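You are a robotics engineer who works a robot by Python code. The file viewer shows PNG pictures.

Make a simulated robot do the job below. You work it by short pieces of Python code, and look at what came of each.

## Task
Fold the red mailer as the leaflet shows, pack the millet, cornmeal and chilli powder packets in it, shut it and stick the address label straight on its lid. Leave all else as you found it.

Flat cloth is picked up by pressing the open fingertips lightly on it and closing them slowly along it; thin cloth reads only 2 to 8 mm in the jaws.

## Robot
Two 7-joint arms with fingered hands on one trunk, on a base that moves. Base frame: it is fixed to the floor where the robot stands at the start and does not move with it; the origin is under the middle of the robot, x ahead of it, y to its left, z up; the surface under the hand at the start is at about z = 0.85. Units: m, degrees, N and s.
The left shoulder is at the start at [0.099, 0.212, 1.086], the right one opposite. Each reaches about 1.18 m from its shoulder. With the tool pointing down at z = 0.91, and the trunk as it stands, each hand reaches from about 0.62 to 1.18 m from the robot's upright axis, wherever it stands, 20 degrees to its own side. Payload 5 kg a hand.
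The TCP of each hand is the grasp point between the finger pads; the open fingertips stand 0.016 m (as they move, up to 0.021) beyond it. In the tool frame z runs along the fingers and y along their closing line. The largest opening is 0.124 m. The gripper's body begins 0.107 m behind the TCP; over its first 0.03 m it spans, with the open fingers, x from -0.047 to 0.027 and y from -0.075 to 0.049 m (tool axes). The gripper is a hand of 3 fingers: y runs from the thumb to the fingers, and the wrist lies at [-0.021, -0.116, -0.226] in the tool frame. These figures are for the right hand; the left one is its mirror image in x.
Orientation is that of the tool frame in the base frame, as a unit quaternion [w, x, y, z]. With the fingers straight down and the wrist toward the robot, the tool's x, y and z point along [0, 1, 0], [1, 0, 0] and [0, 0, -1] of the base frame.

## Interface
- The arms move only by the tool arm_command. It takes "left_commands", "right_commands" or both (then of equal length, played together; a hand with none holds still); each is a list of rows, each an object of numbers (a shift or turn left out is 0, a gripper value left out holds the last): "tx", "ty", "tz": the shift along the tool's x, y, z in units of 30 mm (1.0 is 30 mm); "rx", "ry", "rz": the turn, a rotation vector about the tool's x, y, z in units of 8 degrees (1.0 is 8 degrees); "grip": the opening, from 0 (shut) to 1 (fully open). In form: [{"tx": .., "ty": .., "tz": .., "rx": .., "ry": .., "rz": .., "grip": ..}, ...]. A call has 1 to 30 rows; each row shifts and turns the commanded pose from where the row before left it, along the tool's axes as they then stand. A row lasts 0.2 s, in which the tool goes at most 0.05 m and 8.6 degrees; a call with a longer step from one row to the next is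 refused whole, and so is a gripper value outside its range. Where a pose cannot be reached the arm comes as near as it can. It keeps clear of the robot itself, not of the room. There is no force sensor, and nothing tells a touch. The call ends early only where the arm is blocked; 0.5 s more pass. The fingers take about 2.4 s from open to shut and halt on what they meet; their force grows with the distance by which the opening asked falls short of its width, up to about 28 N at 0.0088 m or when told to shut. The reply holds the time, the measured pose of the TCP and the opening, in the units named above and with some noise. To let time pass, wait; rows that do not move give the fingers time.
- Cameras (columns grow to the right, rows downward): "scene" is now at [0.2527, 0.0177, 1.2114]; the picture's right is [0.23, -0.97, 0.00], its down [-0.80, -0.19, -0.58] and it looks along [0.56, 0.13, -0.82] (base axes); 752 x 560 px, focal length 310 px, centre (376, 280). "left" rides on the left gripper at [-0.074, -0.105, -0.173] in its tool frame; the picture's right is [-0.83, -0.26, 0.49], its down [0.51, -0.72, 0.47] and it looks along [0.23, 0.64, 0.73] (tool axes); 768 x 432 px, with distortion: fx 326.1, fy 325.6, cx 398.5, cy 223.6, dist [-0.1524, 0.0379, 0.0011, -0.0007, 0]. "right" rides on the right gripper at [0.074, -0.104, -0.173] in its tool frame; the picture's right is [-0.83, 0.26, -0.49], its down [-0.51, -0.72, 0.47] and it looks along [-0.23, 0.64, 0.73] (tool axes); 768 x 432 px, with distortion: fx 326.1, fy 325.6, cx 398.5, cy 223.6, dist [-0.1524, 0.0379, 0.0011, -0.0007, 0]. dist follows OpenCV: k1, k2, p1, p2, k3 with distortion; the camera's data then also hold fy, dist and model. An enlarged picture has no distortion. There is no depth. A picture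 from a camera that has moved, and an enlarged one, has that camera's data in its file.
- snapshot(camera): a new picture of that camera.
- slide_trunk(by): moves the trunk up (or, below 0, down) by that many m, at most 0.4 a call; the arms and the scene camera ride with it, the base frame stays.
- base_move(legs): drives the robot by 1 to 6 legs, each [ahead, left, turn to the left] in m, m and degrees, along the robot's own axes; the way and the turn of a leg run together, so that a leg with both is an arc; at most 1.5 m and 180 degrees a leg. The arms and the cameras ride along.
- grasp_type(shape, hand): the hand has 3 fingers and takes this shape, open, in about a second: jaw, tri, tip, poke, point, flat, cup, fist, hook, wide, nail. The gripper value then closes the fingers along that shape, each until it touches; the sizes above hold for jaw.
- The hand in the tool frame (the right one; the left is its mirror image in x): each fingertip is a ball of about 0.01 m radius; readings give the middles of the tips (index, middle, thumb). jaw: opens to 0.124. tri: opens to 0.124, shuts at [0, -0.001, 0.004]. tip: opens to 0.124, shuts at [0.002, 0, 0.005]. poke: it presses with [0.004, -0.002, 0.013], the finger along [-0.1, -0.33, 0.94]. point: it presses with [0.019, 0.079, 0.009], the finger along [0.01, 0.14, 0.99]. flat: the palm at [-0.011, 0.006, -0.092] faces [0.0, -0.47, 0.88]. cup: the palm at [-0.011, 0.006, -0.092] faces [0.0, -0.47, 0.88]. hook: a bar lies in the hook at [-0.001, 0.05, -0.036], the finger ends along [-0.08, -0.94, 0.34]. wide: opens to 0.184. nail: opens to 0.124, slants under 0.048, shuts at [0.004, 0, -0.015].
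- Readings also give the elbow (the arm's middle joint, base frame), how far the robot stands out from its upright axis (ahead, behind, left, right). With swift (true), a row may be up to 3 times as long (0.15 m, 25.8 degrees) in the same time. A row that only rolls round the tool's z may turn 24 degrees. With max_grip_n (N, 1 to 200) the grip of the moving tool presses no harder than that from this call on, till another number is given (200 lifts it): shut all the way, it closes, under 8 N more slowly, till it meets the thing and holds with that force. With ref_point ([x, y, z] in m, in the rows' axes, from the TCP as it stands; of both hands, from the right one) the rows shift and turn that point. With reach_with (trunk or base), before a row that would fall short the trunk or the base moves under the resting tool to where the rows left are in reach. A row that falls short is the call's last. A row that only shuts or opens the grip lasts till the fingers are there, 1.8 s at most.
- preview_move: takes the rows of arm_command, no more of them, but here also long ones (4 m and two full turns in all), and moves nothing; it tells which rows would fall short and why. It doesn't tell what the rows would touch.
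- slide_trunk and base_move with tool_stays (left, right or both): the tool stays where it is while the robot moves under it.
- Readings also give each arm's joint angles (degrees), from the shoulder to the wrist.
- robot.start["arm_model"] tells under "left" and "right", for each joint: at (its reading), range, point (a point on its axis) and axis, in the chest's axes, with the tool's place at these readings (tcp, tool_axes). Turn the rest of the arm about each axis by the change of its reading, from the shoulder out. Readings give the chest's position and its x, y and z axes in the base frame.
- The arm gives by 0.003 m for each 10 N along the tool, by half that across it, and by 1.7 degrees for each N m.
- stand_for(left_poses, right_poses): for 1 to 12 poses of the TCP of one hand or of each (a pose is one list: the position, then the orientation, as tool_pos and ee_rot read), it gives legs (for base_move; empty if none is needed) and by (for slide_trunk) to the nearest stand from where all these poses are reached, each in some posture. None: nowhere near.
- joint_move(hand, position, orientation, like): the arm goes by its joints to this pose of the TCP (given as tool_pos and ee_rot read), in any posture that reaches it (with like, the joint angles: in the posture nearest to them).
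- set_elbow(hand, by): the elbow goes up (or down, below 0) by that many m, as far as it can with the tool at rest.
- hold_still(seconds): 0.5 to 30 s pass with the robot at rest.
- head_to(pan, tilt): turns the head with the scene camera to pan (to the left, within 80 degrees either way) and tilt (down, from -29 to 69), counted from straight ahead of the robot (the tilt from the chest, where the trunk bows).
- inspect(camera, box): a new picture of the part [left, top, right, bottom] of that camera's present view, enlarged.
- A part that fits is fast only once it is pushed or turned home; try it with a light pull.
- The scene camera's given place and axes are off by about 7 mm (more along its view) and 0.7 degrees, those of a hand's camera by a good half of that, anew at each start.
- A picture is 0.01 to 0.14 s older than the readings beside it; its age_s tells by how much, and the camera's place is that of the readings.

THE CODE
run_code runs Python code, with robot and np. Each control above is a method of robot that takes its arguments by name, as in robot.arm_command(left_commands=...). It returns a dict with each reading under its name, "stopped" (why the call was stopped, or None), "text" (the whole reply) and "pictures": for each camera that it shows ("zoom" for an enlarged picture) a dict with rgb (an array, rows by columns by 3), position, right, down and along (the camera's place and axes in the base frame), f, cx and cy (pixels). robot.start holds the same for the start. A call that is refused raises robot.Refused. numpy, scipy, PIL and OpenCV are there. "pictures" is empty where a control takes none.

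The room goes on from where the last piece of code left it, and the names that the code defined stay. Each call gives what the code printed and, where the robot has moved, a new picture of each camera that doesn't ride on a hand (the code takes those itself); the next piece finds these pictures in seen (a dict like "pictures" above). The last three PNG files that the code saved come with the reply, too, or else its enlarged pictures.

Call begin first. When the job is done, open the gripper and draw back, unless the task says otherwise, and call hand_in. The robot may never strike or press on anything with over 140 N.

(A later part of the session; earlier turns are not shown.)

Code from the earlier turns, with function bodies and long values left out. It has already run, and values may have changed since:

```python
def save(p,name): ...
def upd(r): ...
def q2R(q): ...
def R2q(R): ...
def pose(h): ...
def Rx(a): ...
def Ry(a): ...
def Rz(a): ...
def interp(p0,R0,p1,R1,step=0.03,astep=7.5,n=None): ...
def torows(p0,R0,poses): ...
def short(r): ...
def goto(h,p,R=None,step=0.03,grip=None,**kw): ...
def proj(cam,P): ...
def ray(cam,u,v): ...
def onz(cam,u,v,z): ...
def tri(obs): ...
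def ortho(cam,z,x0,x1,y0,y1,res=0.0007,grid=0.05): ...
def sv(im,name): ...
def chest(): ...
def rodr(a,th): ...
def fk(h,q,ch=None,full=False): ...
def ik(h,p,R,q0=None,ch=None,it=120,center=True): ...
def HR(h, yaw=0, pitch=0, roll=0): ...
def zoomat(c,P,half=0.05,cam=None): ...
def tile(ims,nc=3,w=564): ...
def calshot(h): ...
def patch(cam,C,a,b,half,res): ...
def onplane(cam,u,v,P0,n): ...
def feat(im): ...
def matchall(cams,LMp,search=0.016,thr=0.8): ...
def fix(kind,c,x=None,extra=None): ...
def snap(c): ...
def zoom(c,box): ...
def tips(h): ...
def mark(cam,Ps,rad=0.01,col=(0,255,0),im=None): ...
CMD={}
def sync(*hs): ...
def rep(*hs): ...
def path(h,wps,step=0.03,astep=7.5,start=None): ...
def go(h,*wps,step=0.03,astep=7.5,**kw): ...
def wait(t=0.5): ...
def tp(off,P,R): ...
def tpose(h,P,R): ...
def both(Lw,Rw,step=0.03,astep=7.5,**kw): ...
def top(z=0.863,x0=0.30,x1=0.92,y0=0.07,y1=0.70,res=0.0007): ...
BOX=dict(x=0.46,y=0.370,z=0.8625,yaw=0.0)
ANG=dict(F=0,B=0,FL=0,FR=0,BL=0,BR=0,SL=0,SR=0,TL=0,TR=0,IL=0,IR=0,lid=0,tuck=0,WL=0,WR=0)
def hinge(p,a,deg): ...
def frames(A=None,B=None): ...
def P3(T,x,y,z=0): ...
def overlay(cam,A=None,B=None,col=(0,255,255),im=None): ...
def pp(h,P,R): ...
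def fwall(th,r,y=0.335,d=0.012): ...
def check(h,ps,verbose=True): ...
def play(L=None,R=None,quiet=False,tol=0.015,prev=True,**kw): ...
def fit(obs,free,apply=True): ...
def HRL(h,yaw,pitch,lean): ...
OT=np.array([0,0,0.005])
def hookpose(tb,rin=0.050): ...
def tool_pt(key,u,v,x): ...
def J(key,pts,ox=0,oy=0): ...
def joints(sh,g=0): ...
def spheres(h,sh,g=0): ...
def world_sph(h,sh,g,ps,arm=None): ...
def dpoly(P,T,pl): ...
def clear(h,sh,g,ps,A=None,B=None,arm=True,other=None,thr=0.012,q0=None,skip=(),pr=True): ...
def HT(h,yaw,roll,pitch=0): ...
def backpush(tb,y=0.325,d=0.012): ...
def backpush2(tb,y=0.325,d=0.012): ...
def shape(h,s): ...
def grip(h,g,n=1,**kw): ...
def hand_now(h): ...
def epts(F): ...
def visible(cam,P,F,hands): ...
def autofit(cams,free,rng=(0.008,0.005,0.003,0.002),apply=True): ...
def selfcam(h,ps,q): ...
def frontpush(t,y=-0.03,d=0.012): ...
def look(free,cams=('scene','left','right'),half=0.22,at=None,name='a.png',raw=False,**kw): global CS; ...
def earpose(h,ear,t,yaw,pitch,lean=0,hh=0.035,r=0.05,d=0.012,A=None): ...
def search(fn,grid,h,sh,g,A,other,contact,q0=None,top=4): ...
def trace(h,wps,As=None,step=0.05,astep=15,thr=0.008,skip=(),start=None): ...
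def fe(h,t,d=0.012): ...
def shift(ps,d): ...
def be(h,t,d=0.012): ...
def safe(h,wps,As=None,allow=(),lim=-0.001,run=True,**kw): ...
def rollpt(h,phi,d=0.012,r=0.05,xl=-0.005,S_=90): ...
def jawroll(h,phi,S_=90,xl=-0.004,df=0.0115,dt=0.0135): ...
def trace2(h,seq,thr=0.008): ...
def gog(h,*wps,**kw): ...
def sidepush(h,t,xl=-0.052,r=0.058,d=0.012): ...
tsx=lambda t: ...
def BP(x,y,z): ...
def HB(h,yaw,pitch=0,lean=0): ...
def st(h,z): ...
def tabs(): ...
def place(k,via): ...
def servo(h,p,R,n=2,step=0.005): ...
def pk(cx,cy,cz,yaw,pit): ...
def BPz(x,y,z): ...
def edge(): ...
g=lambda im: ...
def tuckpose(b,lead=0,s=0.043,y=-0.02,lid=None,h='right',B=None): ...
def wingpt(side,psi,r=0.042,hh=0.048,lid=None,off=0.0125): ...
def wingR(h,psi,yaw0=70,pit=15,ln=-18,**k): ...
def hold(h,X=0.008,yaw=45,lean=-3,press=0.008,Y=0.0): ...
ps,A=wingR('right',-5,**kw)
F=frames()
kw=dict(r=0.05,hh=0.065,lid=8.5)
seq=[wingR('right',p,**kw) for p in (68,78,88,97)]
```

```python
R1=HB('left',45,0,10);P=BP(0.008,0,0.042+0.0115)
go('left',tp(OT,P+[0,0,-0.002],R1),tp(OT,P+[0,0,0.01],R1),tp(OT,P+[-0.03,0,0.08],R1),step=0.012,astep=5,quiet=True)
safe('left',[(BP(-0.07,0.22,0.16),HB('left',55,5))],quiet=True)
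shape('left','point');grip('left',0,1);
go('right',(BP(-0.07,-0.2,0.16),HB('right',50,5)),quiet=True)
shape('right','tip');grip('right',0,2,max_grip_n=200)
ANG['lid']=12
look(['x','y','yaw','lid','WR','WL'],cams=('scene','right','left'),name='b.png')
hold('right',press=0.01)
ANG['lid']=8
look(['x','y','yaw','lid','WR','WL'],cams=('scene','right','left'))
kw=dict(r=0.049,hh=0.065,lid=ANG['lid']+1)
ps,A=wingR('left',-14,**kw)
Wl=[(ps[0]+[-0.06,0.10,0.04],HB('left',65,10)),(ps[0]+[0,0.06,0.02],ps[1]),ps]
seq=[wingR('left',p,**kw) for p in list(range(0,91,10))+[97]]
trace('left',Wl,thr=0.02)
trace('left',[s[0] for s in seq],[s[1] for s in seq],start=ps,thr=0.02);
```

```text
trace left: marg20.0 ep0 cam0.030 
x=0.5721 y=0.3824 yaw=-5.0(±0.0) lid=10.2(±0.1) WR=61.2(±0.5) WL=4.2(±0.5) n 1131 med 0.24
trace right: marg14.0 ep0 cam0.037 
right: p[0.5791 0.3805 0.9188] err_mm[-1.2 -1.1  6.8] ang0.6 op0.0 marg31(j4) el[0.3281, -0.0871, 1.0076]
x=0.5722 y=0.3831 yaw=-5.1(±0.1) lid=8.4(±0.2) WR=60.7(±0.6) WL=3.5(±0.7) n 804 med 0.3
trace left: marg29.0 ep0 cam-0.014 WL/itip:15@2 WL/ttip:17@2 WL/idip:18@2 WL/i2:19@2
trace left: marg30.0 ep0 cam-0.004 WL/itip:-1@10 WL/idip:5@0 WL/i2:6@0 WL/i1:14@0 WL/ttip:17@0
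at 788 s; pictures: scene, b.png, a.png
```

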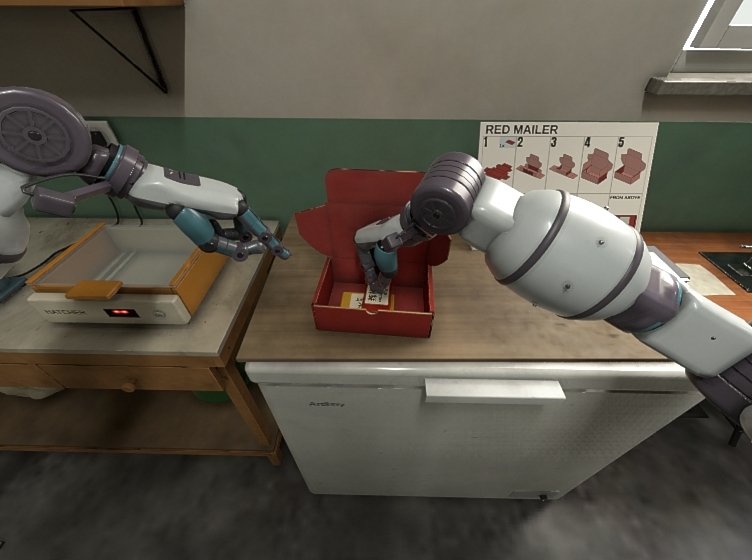

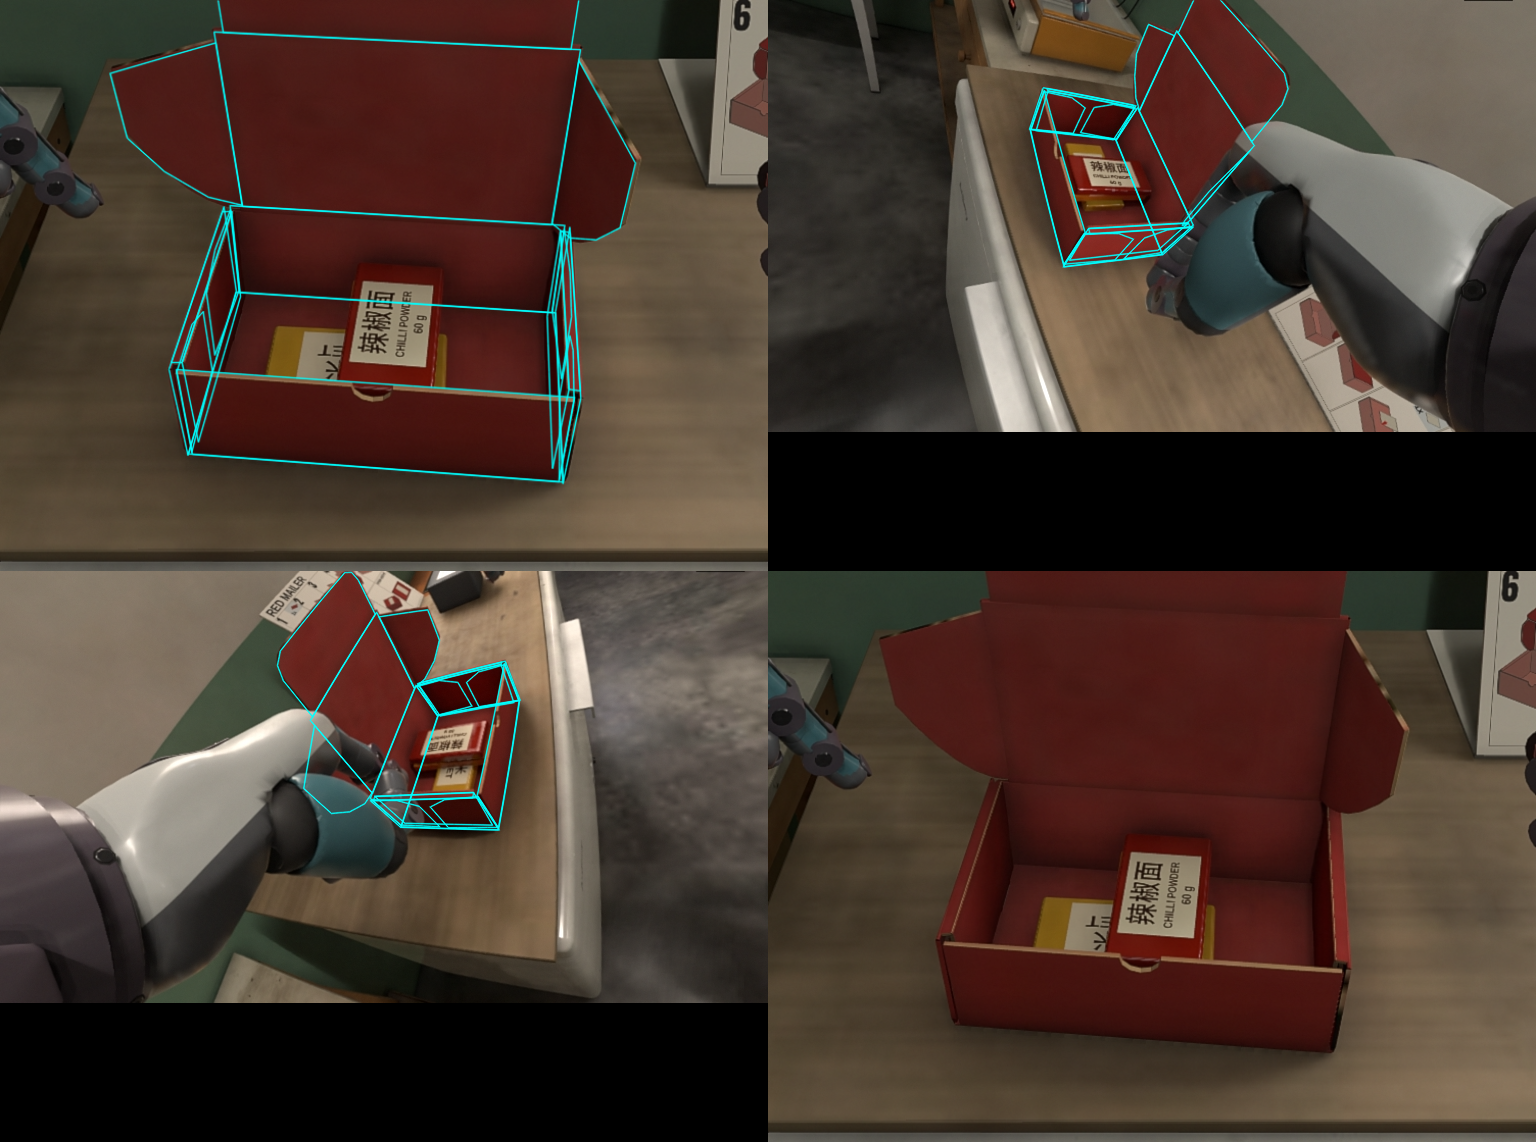

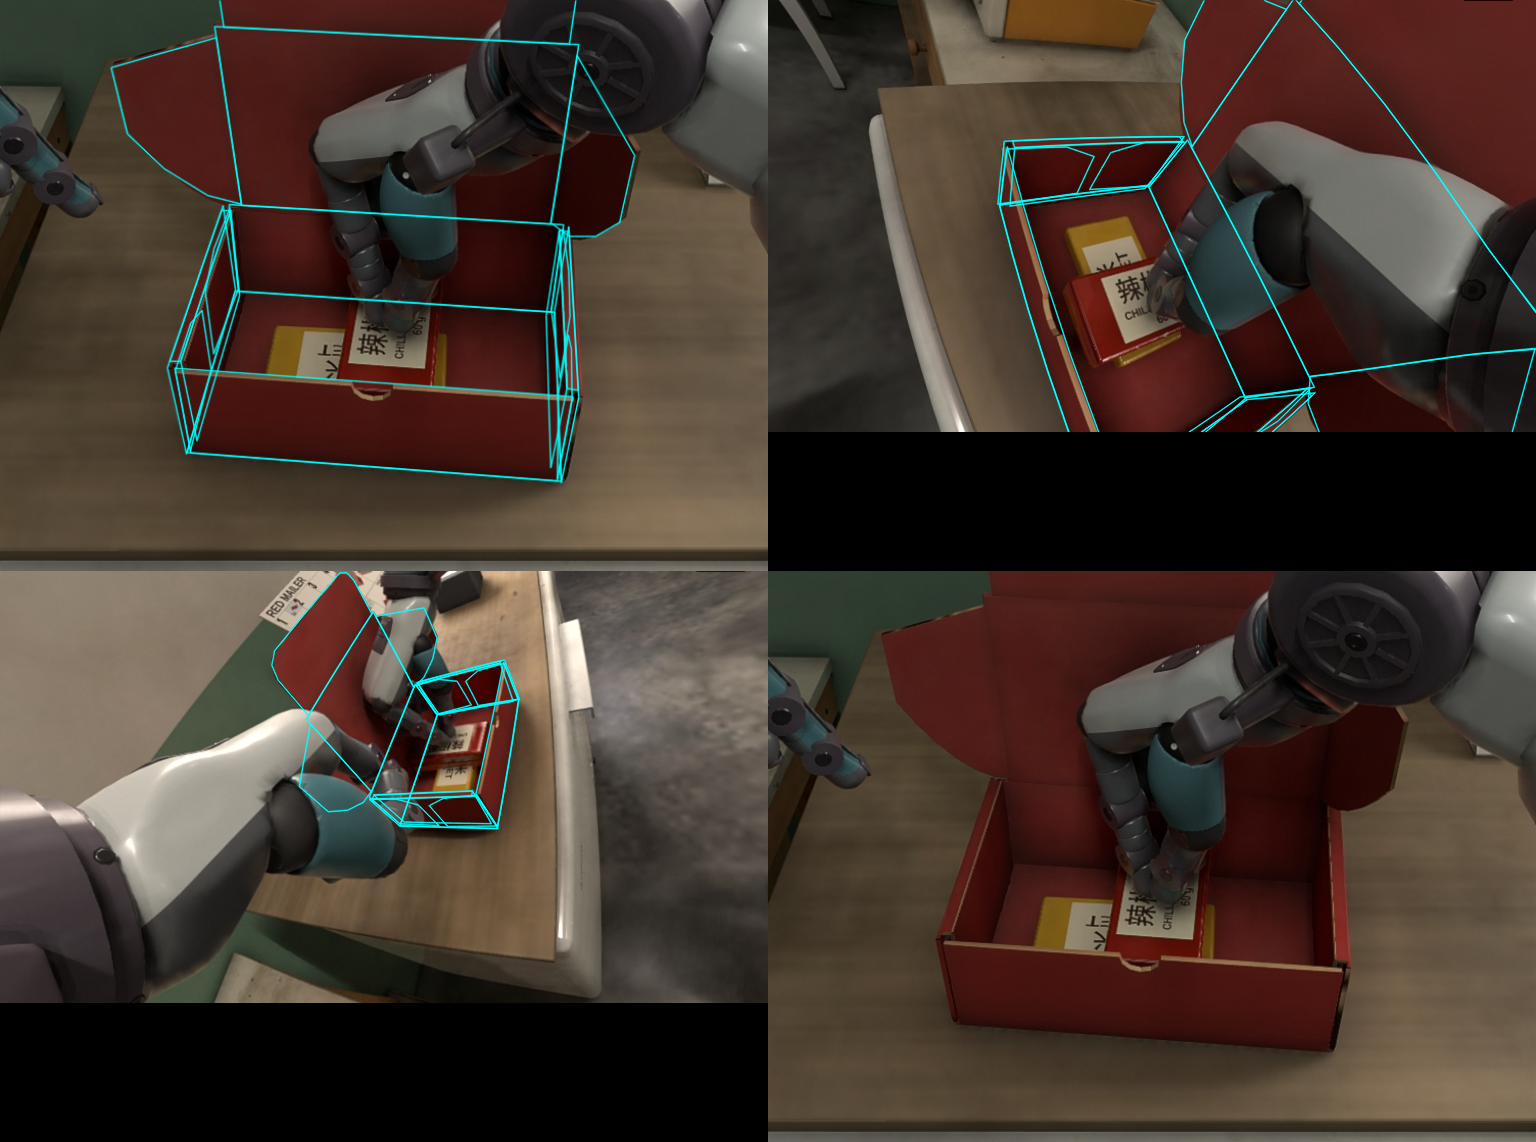

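```python
safe('left',Wl,quiet=True)
go('left',*[s[0] for s in seq[:7]],step=0.008,astep=4)
ANG['WL']=58
look(['x','y','yaw','lid','WL'],cams=('scene','right','left'),rng=(0.01,0.006,0.003,0.002),name='b.png')
tw=np.linalg.inv(frames()['WL'])@np.r_[tips('left')[0],1];print(np.round(tw,4))
assert ANG['WL']>48 and tw[1]<0.158
kw=dict(r=0.049,hh=0.065,lid=ANG['lid'])
go('left',*[wingR('left',p,**kw)[0] for p in (68,78,88,97)],step=0.008,astep=4)
ANG['WL']=96
look(['x','y','yaw','lid','WL'],cams=('scene','right','left'),rng=(0.008,0.005,0.003,0.002),name='b.png')
go('left',*[wingR('left',p,**kw)[0] for p in (85,70,55,40)],step=0.012,astep=5,quiet=True)
go('left',(CMD['left'][0]+[-0.03,0.05,0.03],CMD['left'][1]),quiet=True)
R1=HB('right',45,0,10);P=BP(0.008,0,0.042+0.0115)
go('right',tp(OT,P+[0,0,-0.002],R1),tp(OT,P+[0,0,0.01],R1),tp(OT,P+[-0.03,0,0.08],R1),step=0.012,astep=5,quiet=True)
ANG['WL']=61;ANG['lid']=10
safe('right',[(BP(-0.09,-0.1,0.17),HB('right',45,10))],quiet=True)
look(['x','y','yaw','lid','WL','WR','tuck'],cams=('scene','right','left'),rng=(0.01,0.005,0.003,0.002))
```

```text
trace left: marg29.0 ep0 cam-0.014 
left: p[0.6059 0.5907 0.9714] err_mm[0.4 0.1 1. ] ang0.2 op0.0 marg41(j6) el[0.2187, 0.9474, 0.9887]
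x=0.5725 y=0.3825 yaw=-4.9(±0.1) lid=8.9(±0.1) WL=59.4(±0.5) n 908 med 0.33
[ 0.2054  0.1504 -0.0143  1.    ]
left: p[0.5898 0.5601 0.9644] err_mm[ 0.  -1.3 -1.3] ang0.4 op0.0 marg37(j4) el[0.1958, 0.9574, 0.9727]
x=0.5721 y=0.3826 yaw=-4.9(±0.1) lid=8.7(±0.1) WL=99.5(±0.4) n 909 med 0.31
trace right: marg8.0 ep0 cam0.040 
x=0.5720 y=0.3827 yaw=-4.9(±0.0) lid=10.1(±0.1) WL=60.4(±0.6) WR=58.7(±1.0) tuck=-1.9(±0.8) n 1107 med 0.28
at 804 s; pictures: scene, b.png, a.png
```

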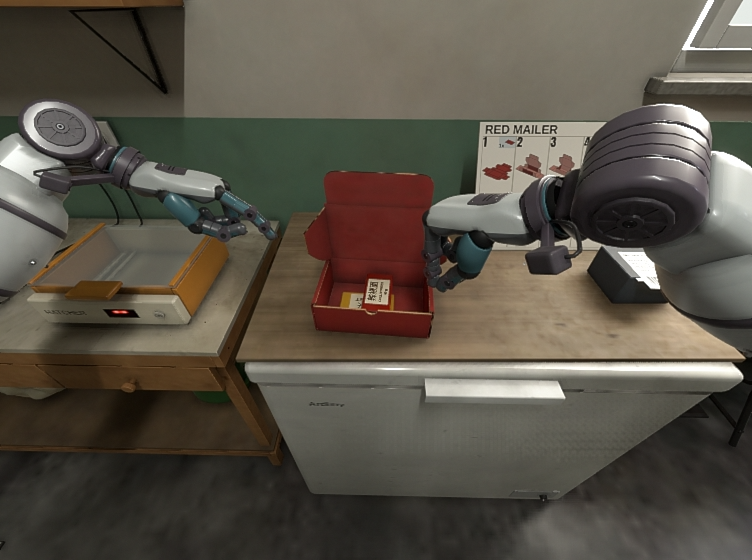

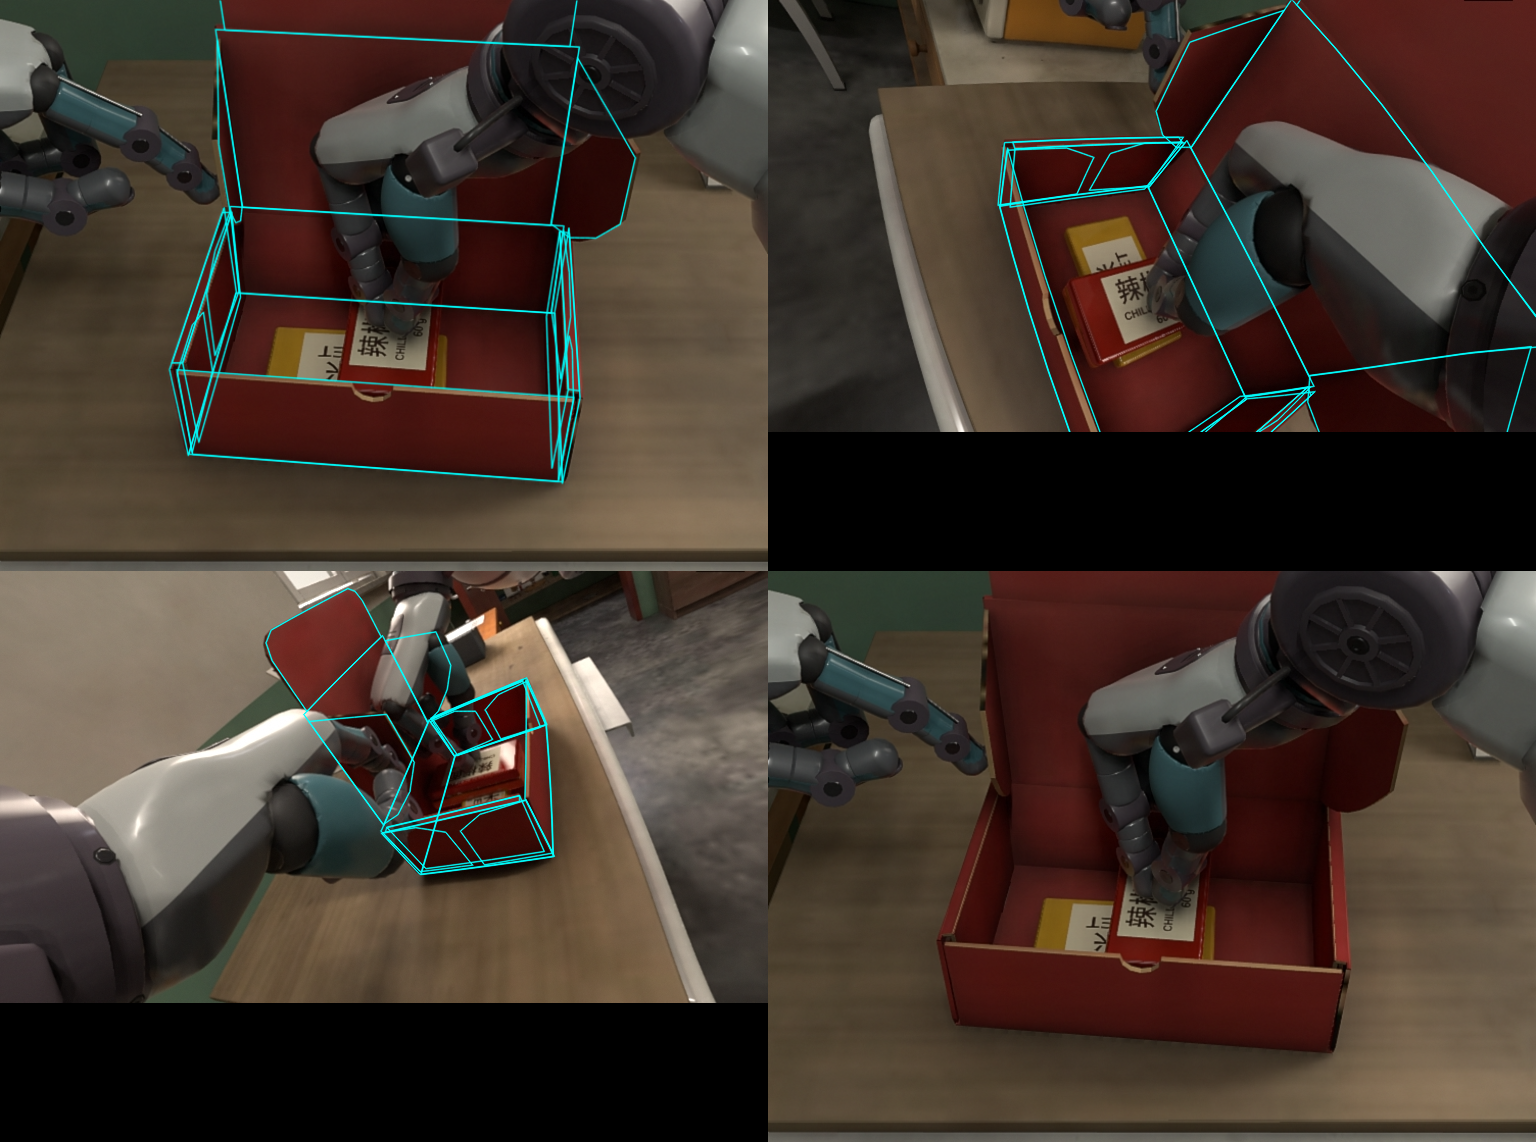

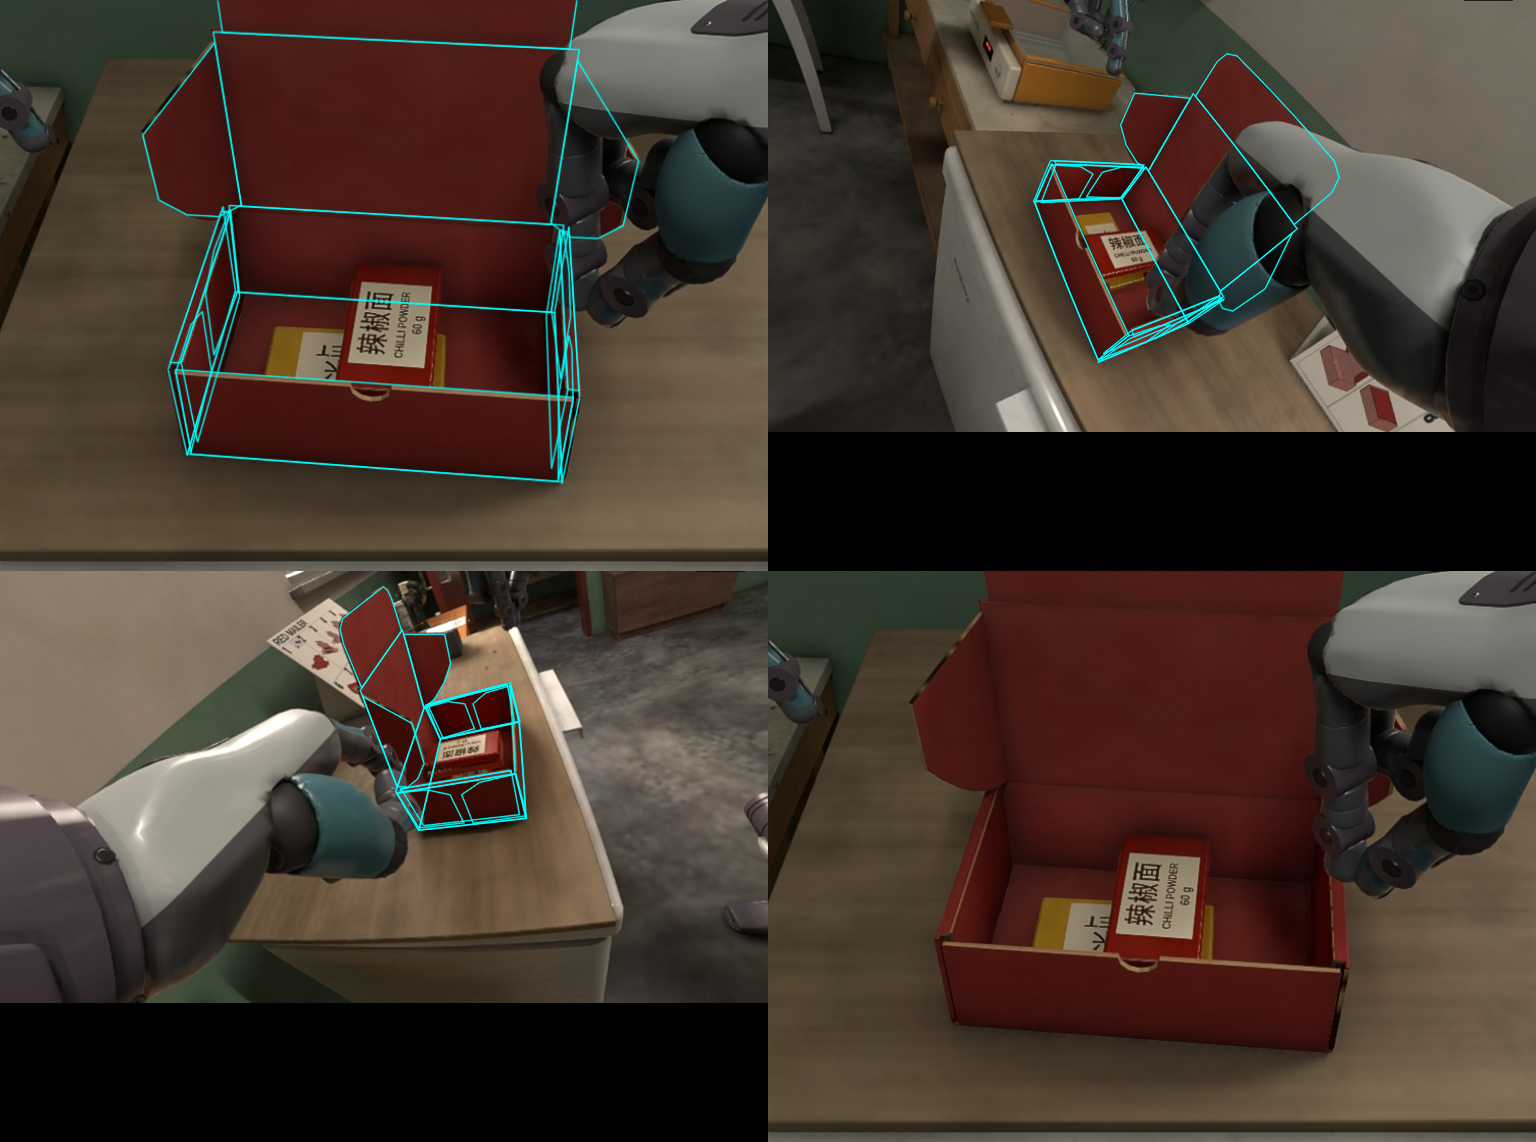

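```python
upd(robot.base_move(legs=[[-0.07,0,0]]));wait(1);sync()
shape('right','jaw');grip('right',0.3,2)
look(['x','y','yaw','lid','WL','WR','tuck'],cams=('scene','right','left'))
ps,A=tuckpose(ANG['tuck'])
up=-ps[1][:,2]
Wt=[(BP(-0.10,-0.08,0.30),HB('right',20,10)),(ps[0]+up*0.06,ps[1]),ps]
trace('right',Wt,thr=0.02)
seq=[((*tuckpose(b,l)[0],0.03),tuckpose(b,l)[1]) for b,l in((0,0),(20,5),(40,5),(60,0),(80,-5),(100,-18))]
trace2('right',seq)
```

```text
x=0.5724 y=0.3823 yaw=-5.3(±0.1) lid=10.9(±0.2) WL=60.4(±0.7) WR=58.0(±1.4) tuck=-3.7(±0.9) n 856 med 0.27
trace right: marg10.0 ep0 cam0.037 tuck/ttip:16@2 tuck/itip:16@2 tuck/mtip:17@2
{'tuck': 0, 'lid': 11} g 0.03   ep0.0 m22 q[122, 31, -75, 105, 50, -93, 72]  tuck/mtip:-7 tuck/ttip:-5 tuck/itip:-3 tuck/t3:1 tuck/idip:2 tuck/mdip:3 tuck/i2:4 tuck/t2:7
{'tuck': 20, 'lid': 11} g 0.03   ep0.0 m24 q[123, 35, -86, 120, 23, -91, 87]  tuck/mtip:-7 tuck/ttip:-5 tuck/itip:-3 tuck/idip:1 tuck/i2:2 tuck/t3:2 tuck/mdip:3
{'tuck': 40, 'lid': 11} g 0.03   ep0.0 m19 q[115, 36, -90, 125, -6, -95, 90]  tuck/mtip:-7 tuck/ttip:-5 tuck/itip:-3 tuck/idip:1 tuck/i2:2 tuck/t3:2 tuck/mdip:3
{'tuck': 60, 'lid': 11} g 0.03   ep0.0 m19 q[100, 35, -85, 125, -34, -92, 85]  tuck/mtip:-7 tuck/ttip:-5 tuck/itip:-3 tuck/t3:1 tuck/idip:2 tuck/mdip:3 tuck/i2:4 tuck/t2:7
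{'tuck': 80, 'lid': 11} g 0.03   ep0.0 m25 q[87, 34, -80, 119, -59, -84, 87]  tuck/mtip:-7 tuck/ttip:-5 tuck/itip:-3 tuck/t3:0 tuck/idip:2 tuck/mdip:4 tuck/t2:5 tuck/i2:5
{'tuck': 100, 'lid': 11} g 0.03   ep0.0 m29 q[79, 33, -74, 115, -72, -79, 91]  tuck/mtip:-7 tuck/ttip:-6 tuck/itip:-3 tuck/t3:-3 tuck/t2:-0 tuck/idip:3 tuck/mdip:5 tuck/i2:8
at 810 s; pictures: scene, a.png
```

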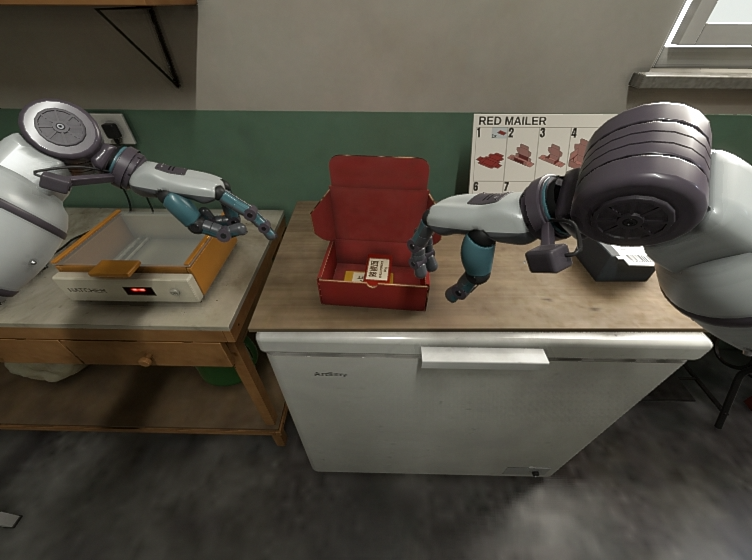

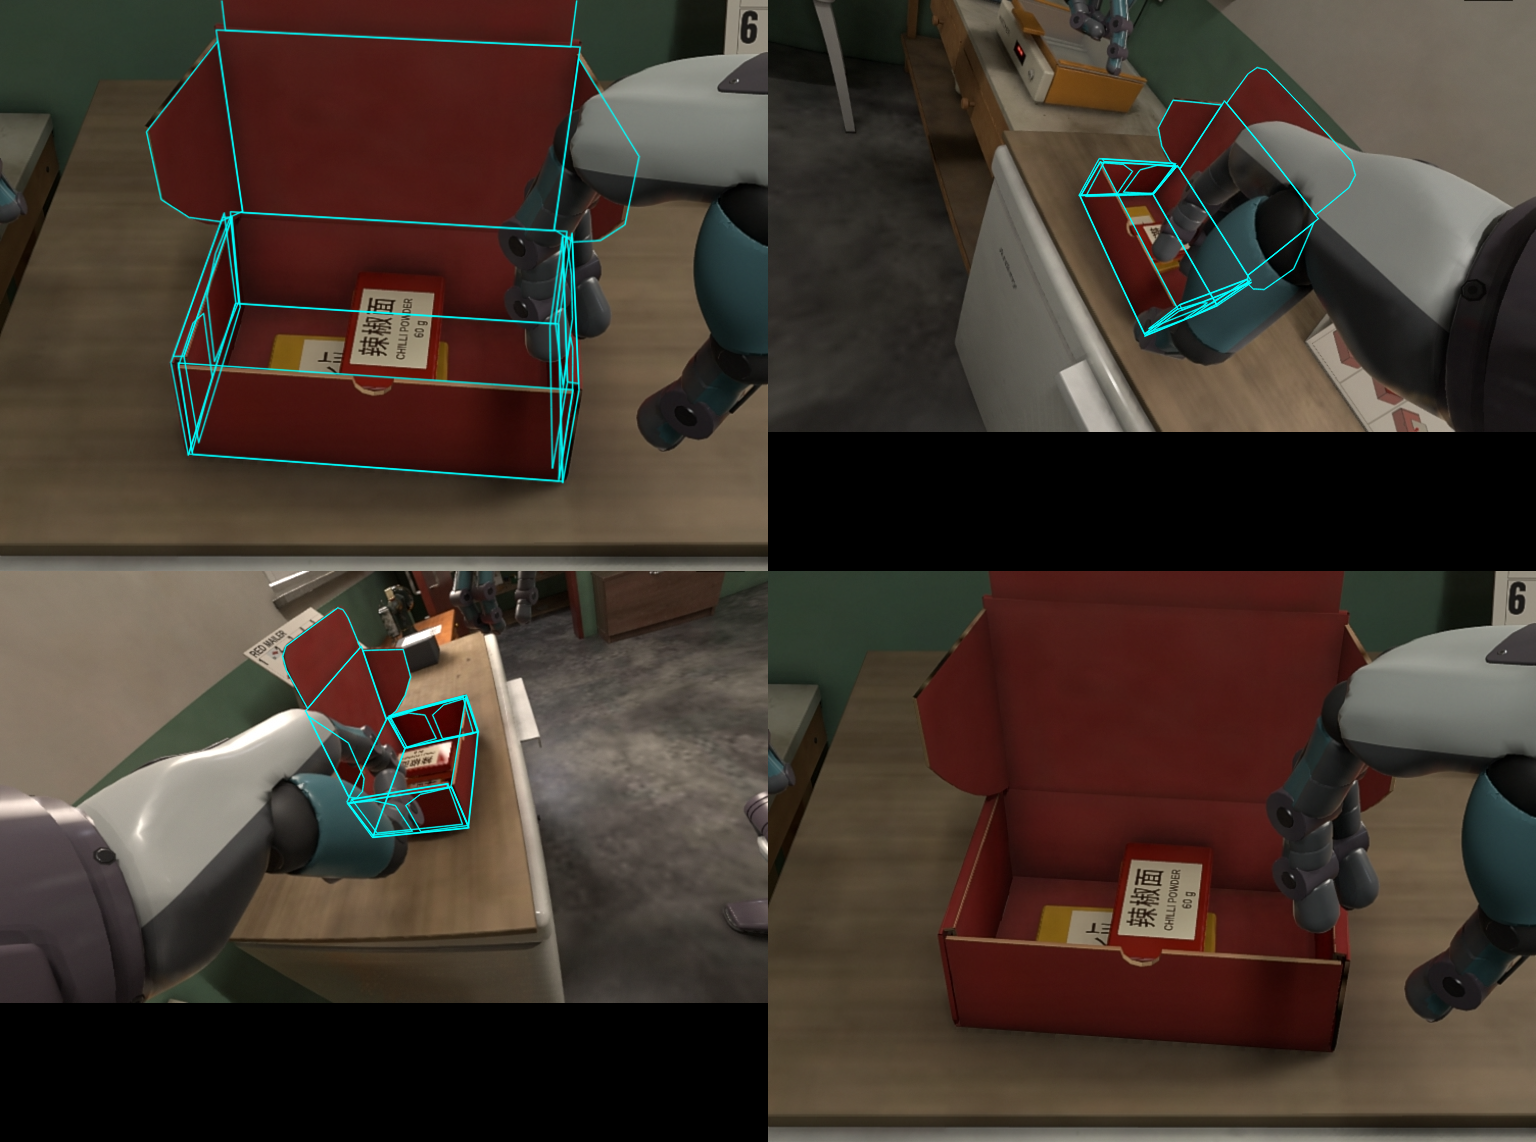

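```python
ANG['tuck']=-1.5;ANG['lid']=10
ps,A=tuckpose(ANG['tuck']);up=-ps[1][:,2]
safe('right',[(BP(-0.08,-0.10,0.30),HB('right',20,5)),(ps[0]+up*0.06,ps[1])])
servo('right',ps[0]+up*0.04,ps[1],n=1,step=0.02)
go('right',(CMD['right'][0]-up*0.04,ps[1]),step=0.01)
look(['lid','tuck'],cams=('scene','right','left'),at=BP(0.03,0,0.15))
Ti=np.linalg.inv(frames()['tuck']);print(np.round([Ti@np.r_[t,1] for t in tips('right')],4))
```

```text
trace right: marg10.0 ep0 cam0.037 
right: p[0.6138 0.3583 1.1708] err_mm[-1.5  0.  -2. ] ang0.3 op0.0376 marg10(j6) el[0.3386, -0.0069, 1.1631]
right: p[0.6171 0.3592 1.1525] err_mm[-1.8  1.1 -2.3] ang0.2 op0.0376 marg11(j6) el[0.3361, -0.012, 1.156]
right: p[0.622  0.3599 1.1147] err_mm[-1.1  2.2 -0.4] ang0.2 op0.0376 marg14(j6) el[0.3295, -0.0184, 1.1332]
lid=11.3(±0.1) tuck=-4.6(±0.6) n 936 med 0.3
[[ 0.3199 -0.0084 -0.0317  1.    ]
 [ 0.3201 -0.0335 -0.0311  1.    ]
 [ 0.3197 -0.0182  0.0275  1.    ]]
at 814 s; pictures: scene, a.png
```

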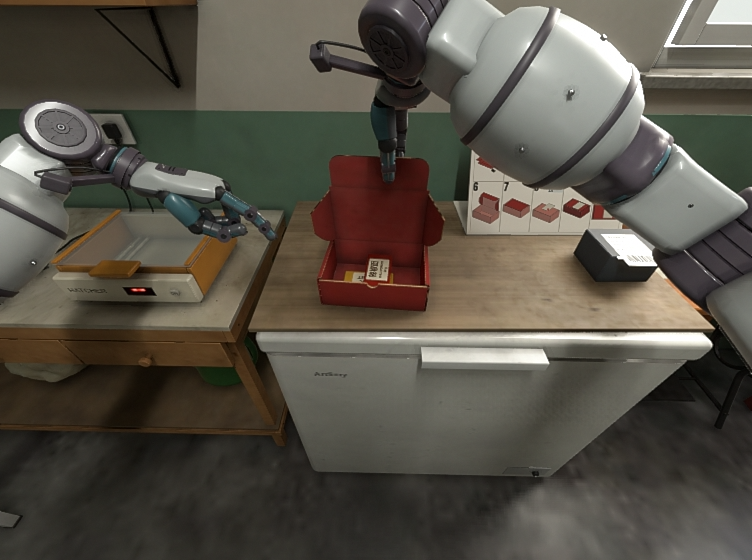

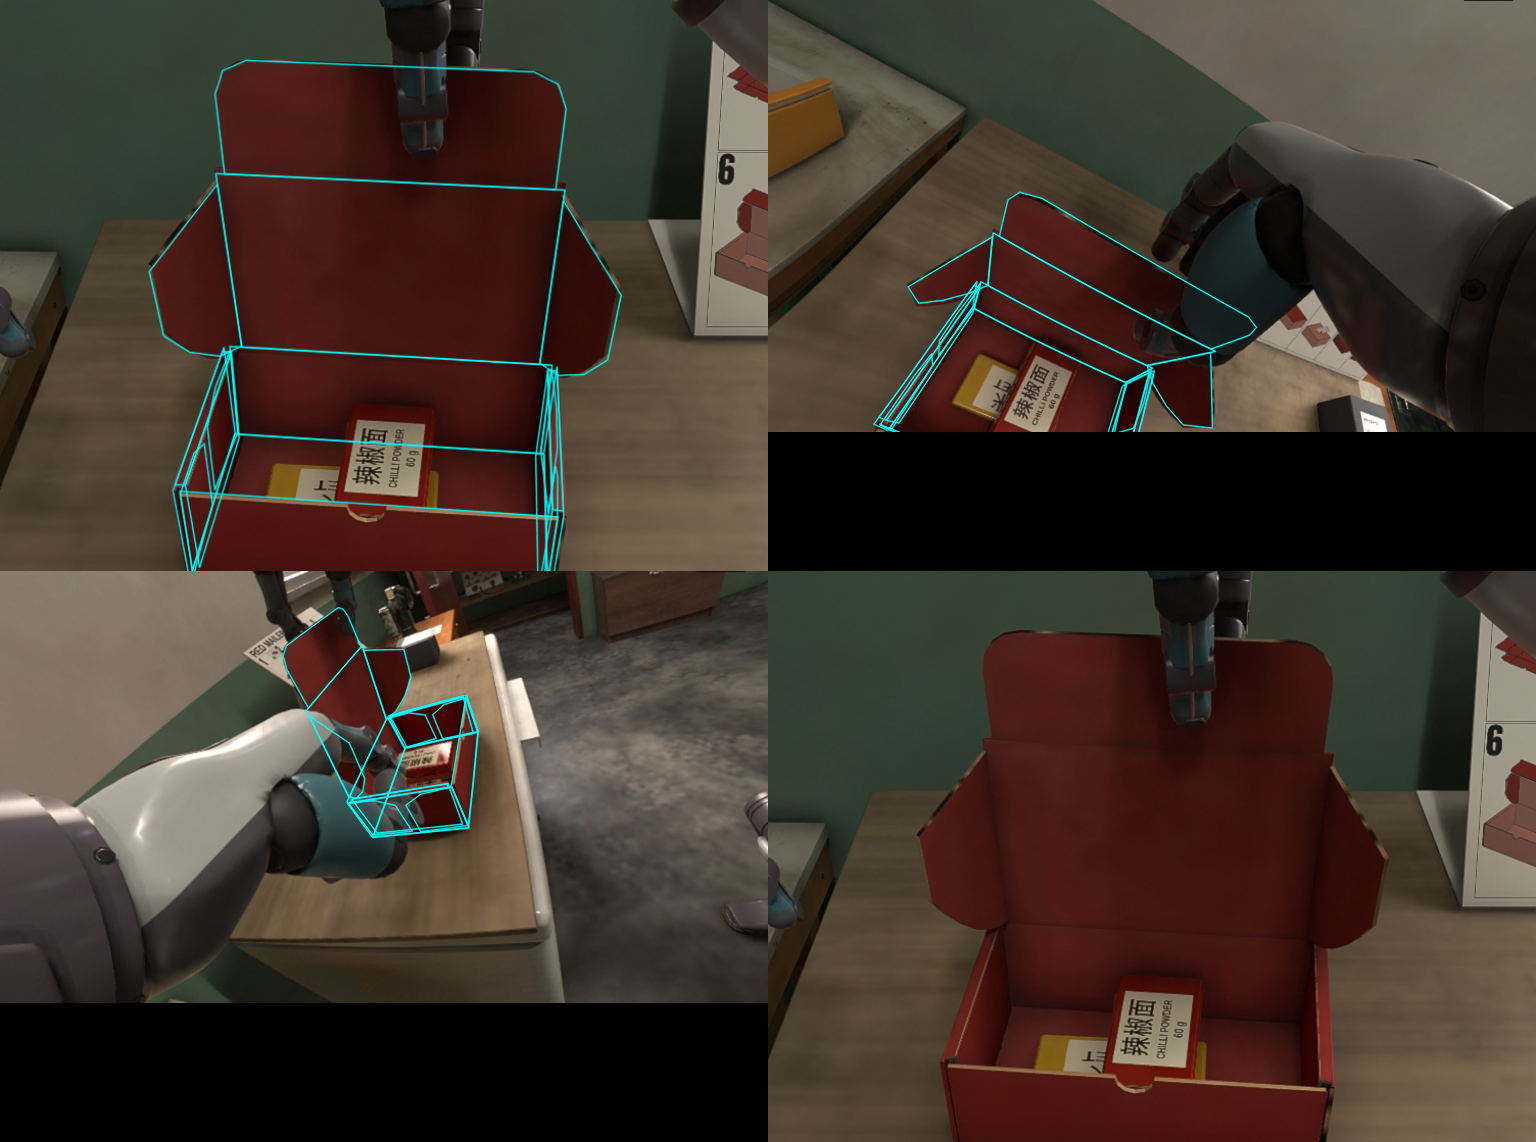

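```python
grip('right',0,2,max_grip_n=200);rep('right')
print(np.round([Ti@np.r_[t,1] for t in tips('right')],4))
def tq(b,l,lid=7,dz=-0.001):
    ps,A=tuckpose(b,l,lid=lid);return (ps[0]+[0,0,dz],ps[1])
go('right',tq(0,2,9,0),tq(10,6,8),tq(20,8),tq(30,8),tq(40,8),step=0.008,astep=4)
ANG['tuck']=30;ANG['lid']=10
look(['x','y','yaw','lid','tuck'],cams=('scene','right','left'),at=BP(0.03,0,0.12),rng=(0.012,0.008,0.005,0.003,0.002))
Ti=np.linalg.inv(frames()['tuck']);print(np.round([Ti@np.r_[t,1] for t in tips('right')],4))
```

```text
right: p[0.6219 0.3603 1.1147] err_mm[-1.2  2.6 -0.4] ang0.3 op0.0 marg14(j6) el[0.3295, -0.0184, 1.1332]
[[ 0.3185 -0.0084 -0.0079  1.    ]
 [ 0.3201 -0.0328 -0.0091  1.    ]
 [ 0.3203 -0.016   0.0087  1.    ]]
right: p[0.5967 0.3599 1.1048] err_mm[-3.3  0.2  5.1] ang0.2 op0.0 marg20(j4) el[0.2939, -0.0715, 1.0803]
x=0.5738 y=0.3797 yaw=-4.6(±0.1) lid=12.4(±0.1) tuck=26.1(±0.4) n 657 med 0.34
[[ 0.3185 -0.0109 -0.0097  1.    ]
 [ 0.3199 -0.0334 -0.0112  1.    ]
 [ 0.3175 -0.0177  0.007   1.    ]]
at 820 s; pictures: scene, a.png
```

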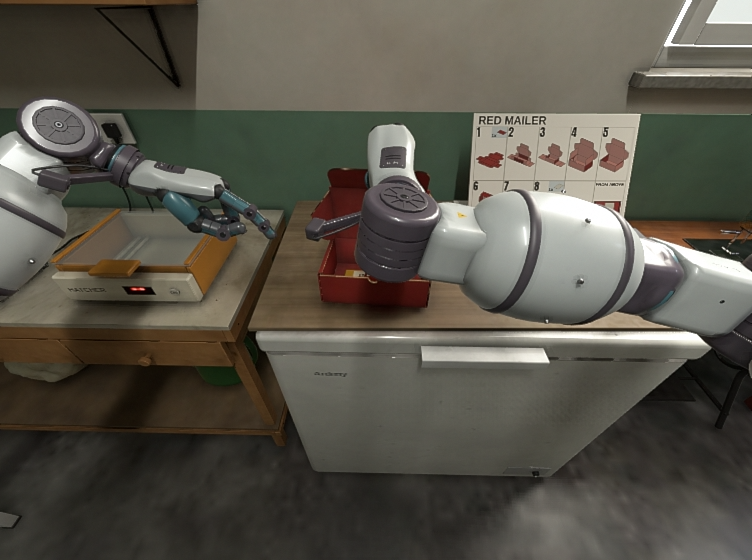

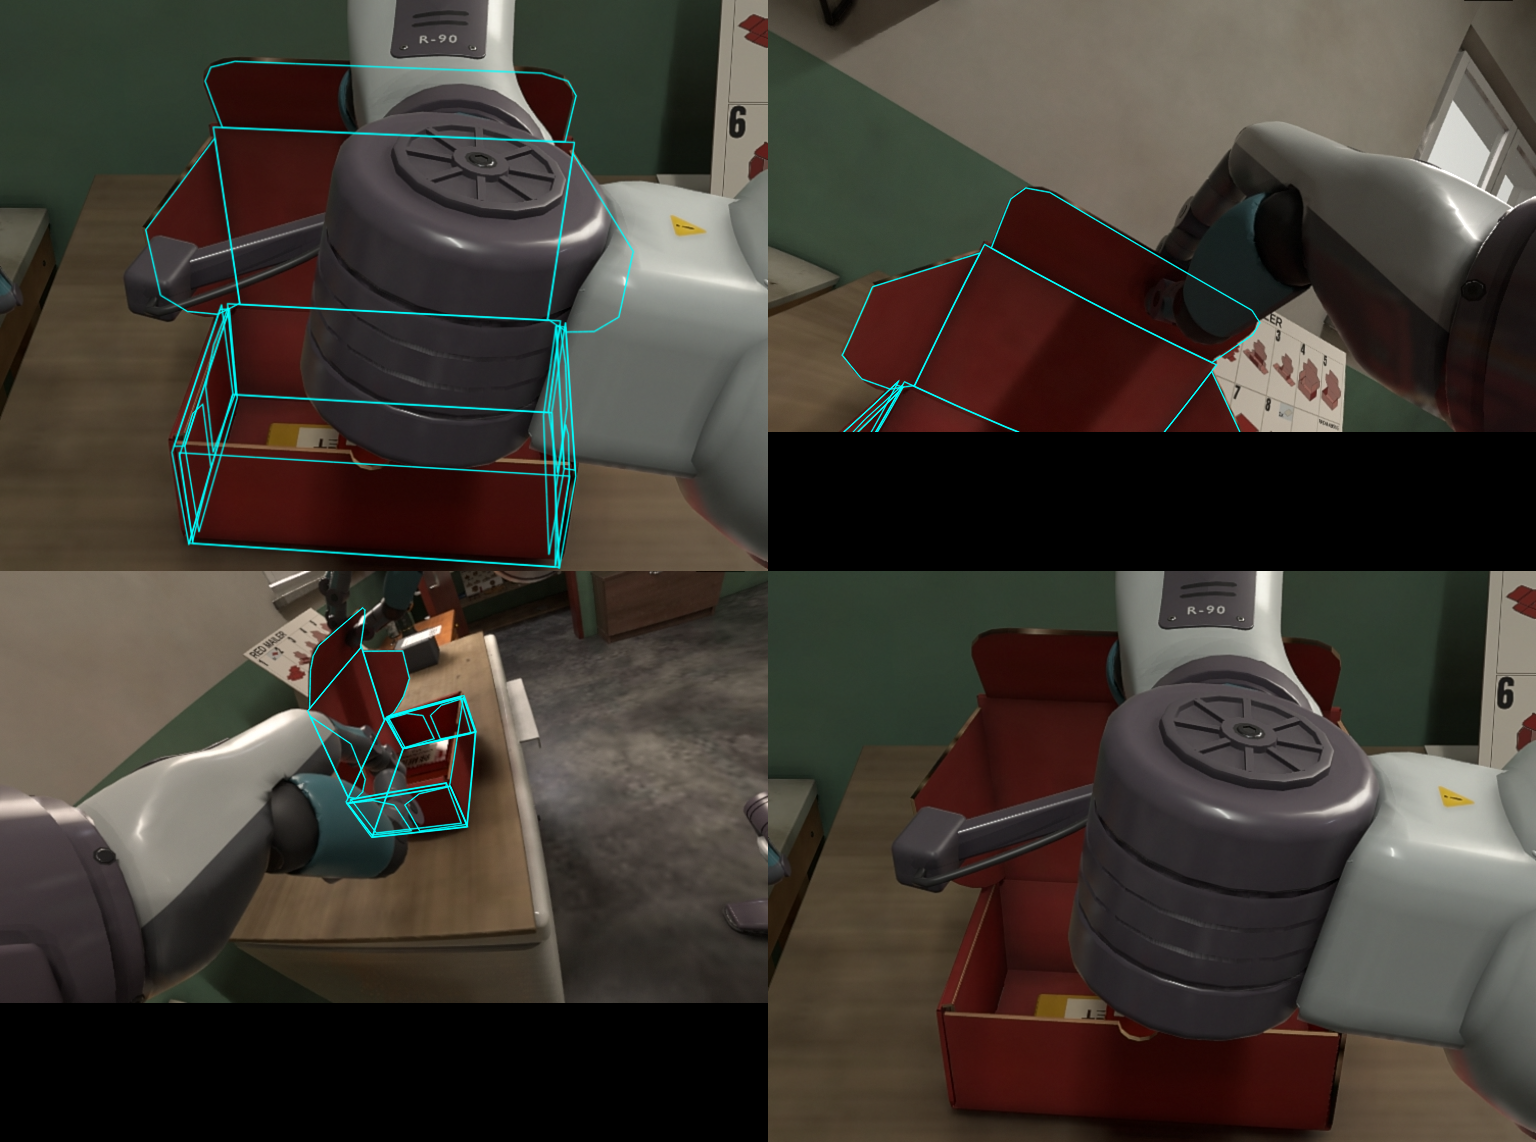

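```python
BOX.update(x=0.5724,y=0.3823,yaw=-5.1)
go('right',tq(42,12,0,0.0),step=0.005,astep=3)
go('right',tq(52,12,-1,0.001),tq(62,10,-1,0.001),tq(72,6,0,0.001),step=0.008,astep=4)
ANG['tuck']=62;ANG['lid']=3
look(['x','y','yaw','lid','tuck'],cams=('scene','right','left'),at=BP(0.03,0,0.12),rng=(0.012,0.008,0.005,0.003,0.002))
Ti=np.linalg.inv(frames()['tuck']);print(np.round([Ti@np.r_[t,1] for t in tips('right')],4))
```

```text
right: p[0.6173 0.36   1.1062] err_mm[-1.8  2.   2.7] ang0.4 op0.0 marg22(j4) el[0.2953, -0.0711, 1.0768]
right: p[0.603  0.3598 1.0884] err_mm[-2.2  0.5  3.3] ang0.7 op0.0 marg24(j4) el[0.278, -0.0754, 1.0407]
x=0.5894 y=0.3792 yaw=-1.3(±0.1) lid=9.6(±0.2) tuck=57.1(±0.5) n 614 med 0.26
[[ 0.3183 -0.0102 -0.0081  1.    ]
 [ 0.3201 -0.0358 -0.01    1.    ]
 [ 0.3191 -0.0176  0.0083  1.    ]]
at 823 s; pictures: scene, a.png
```

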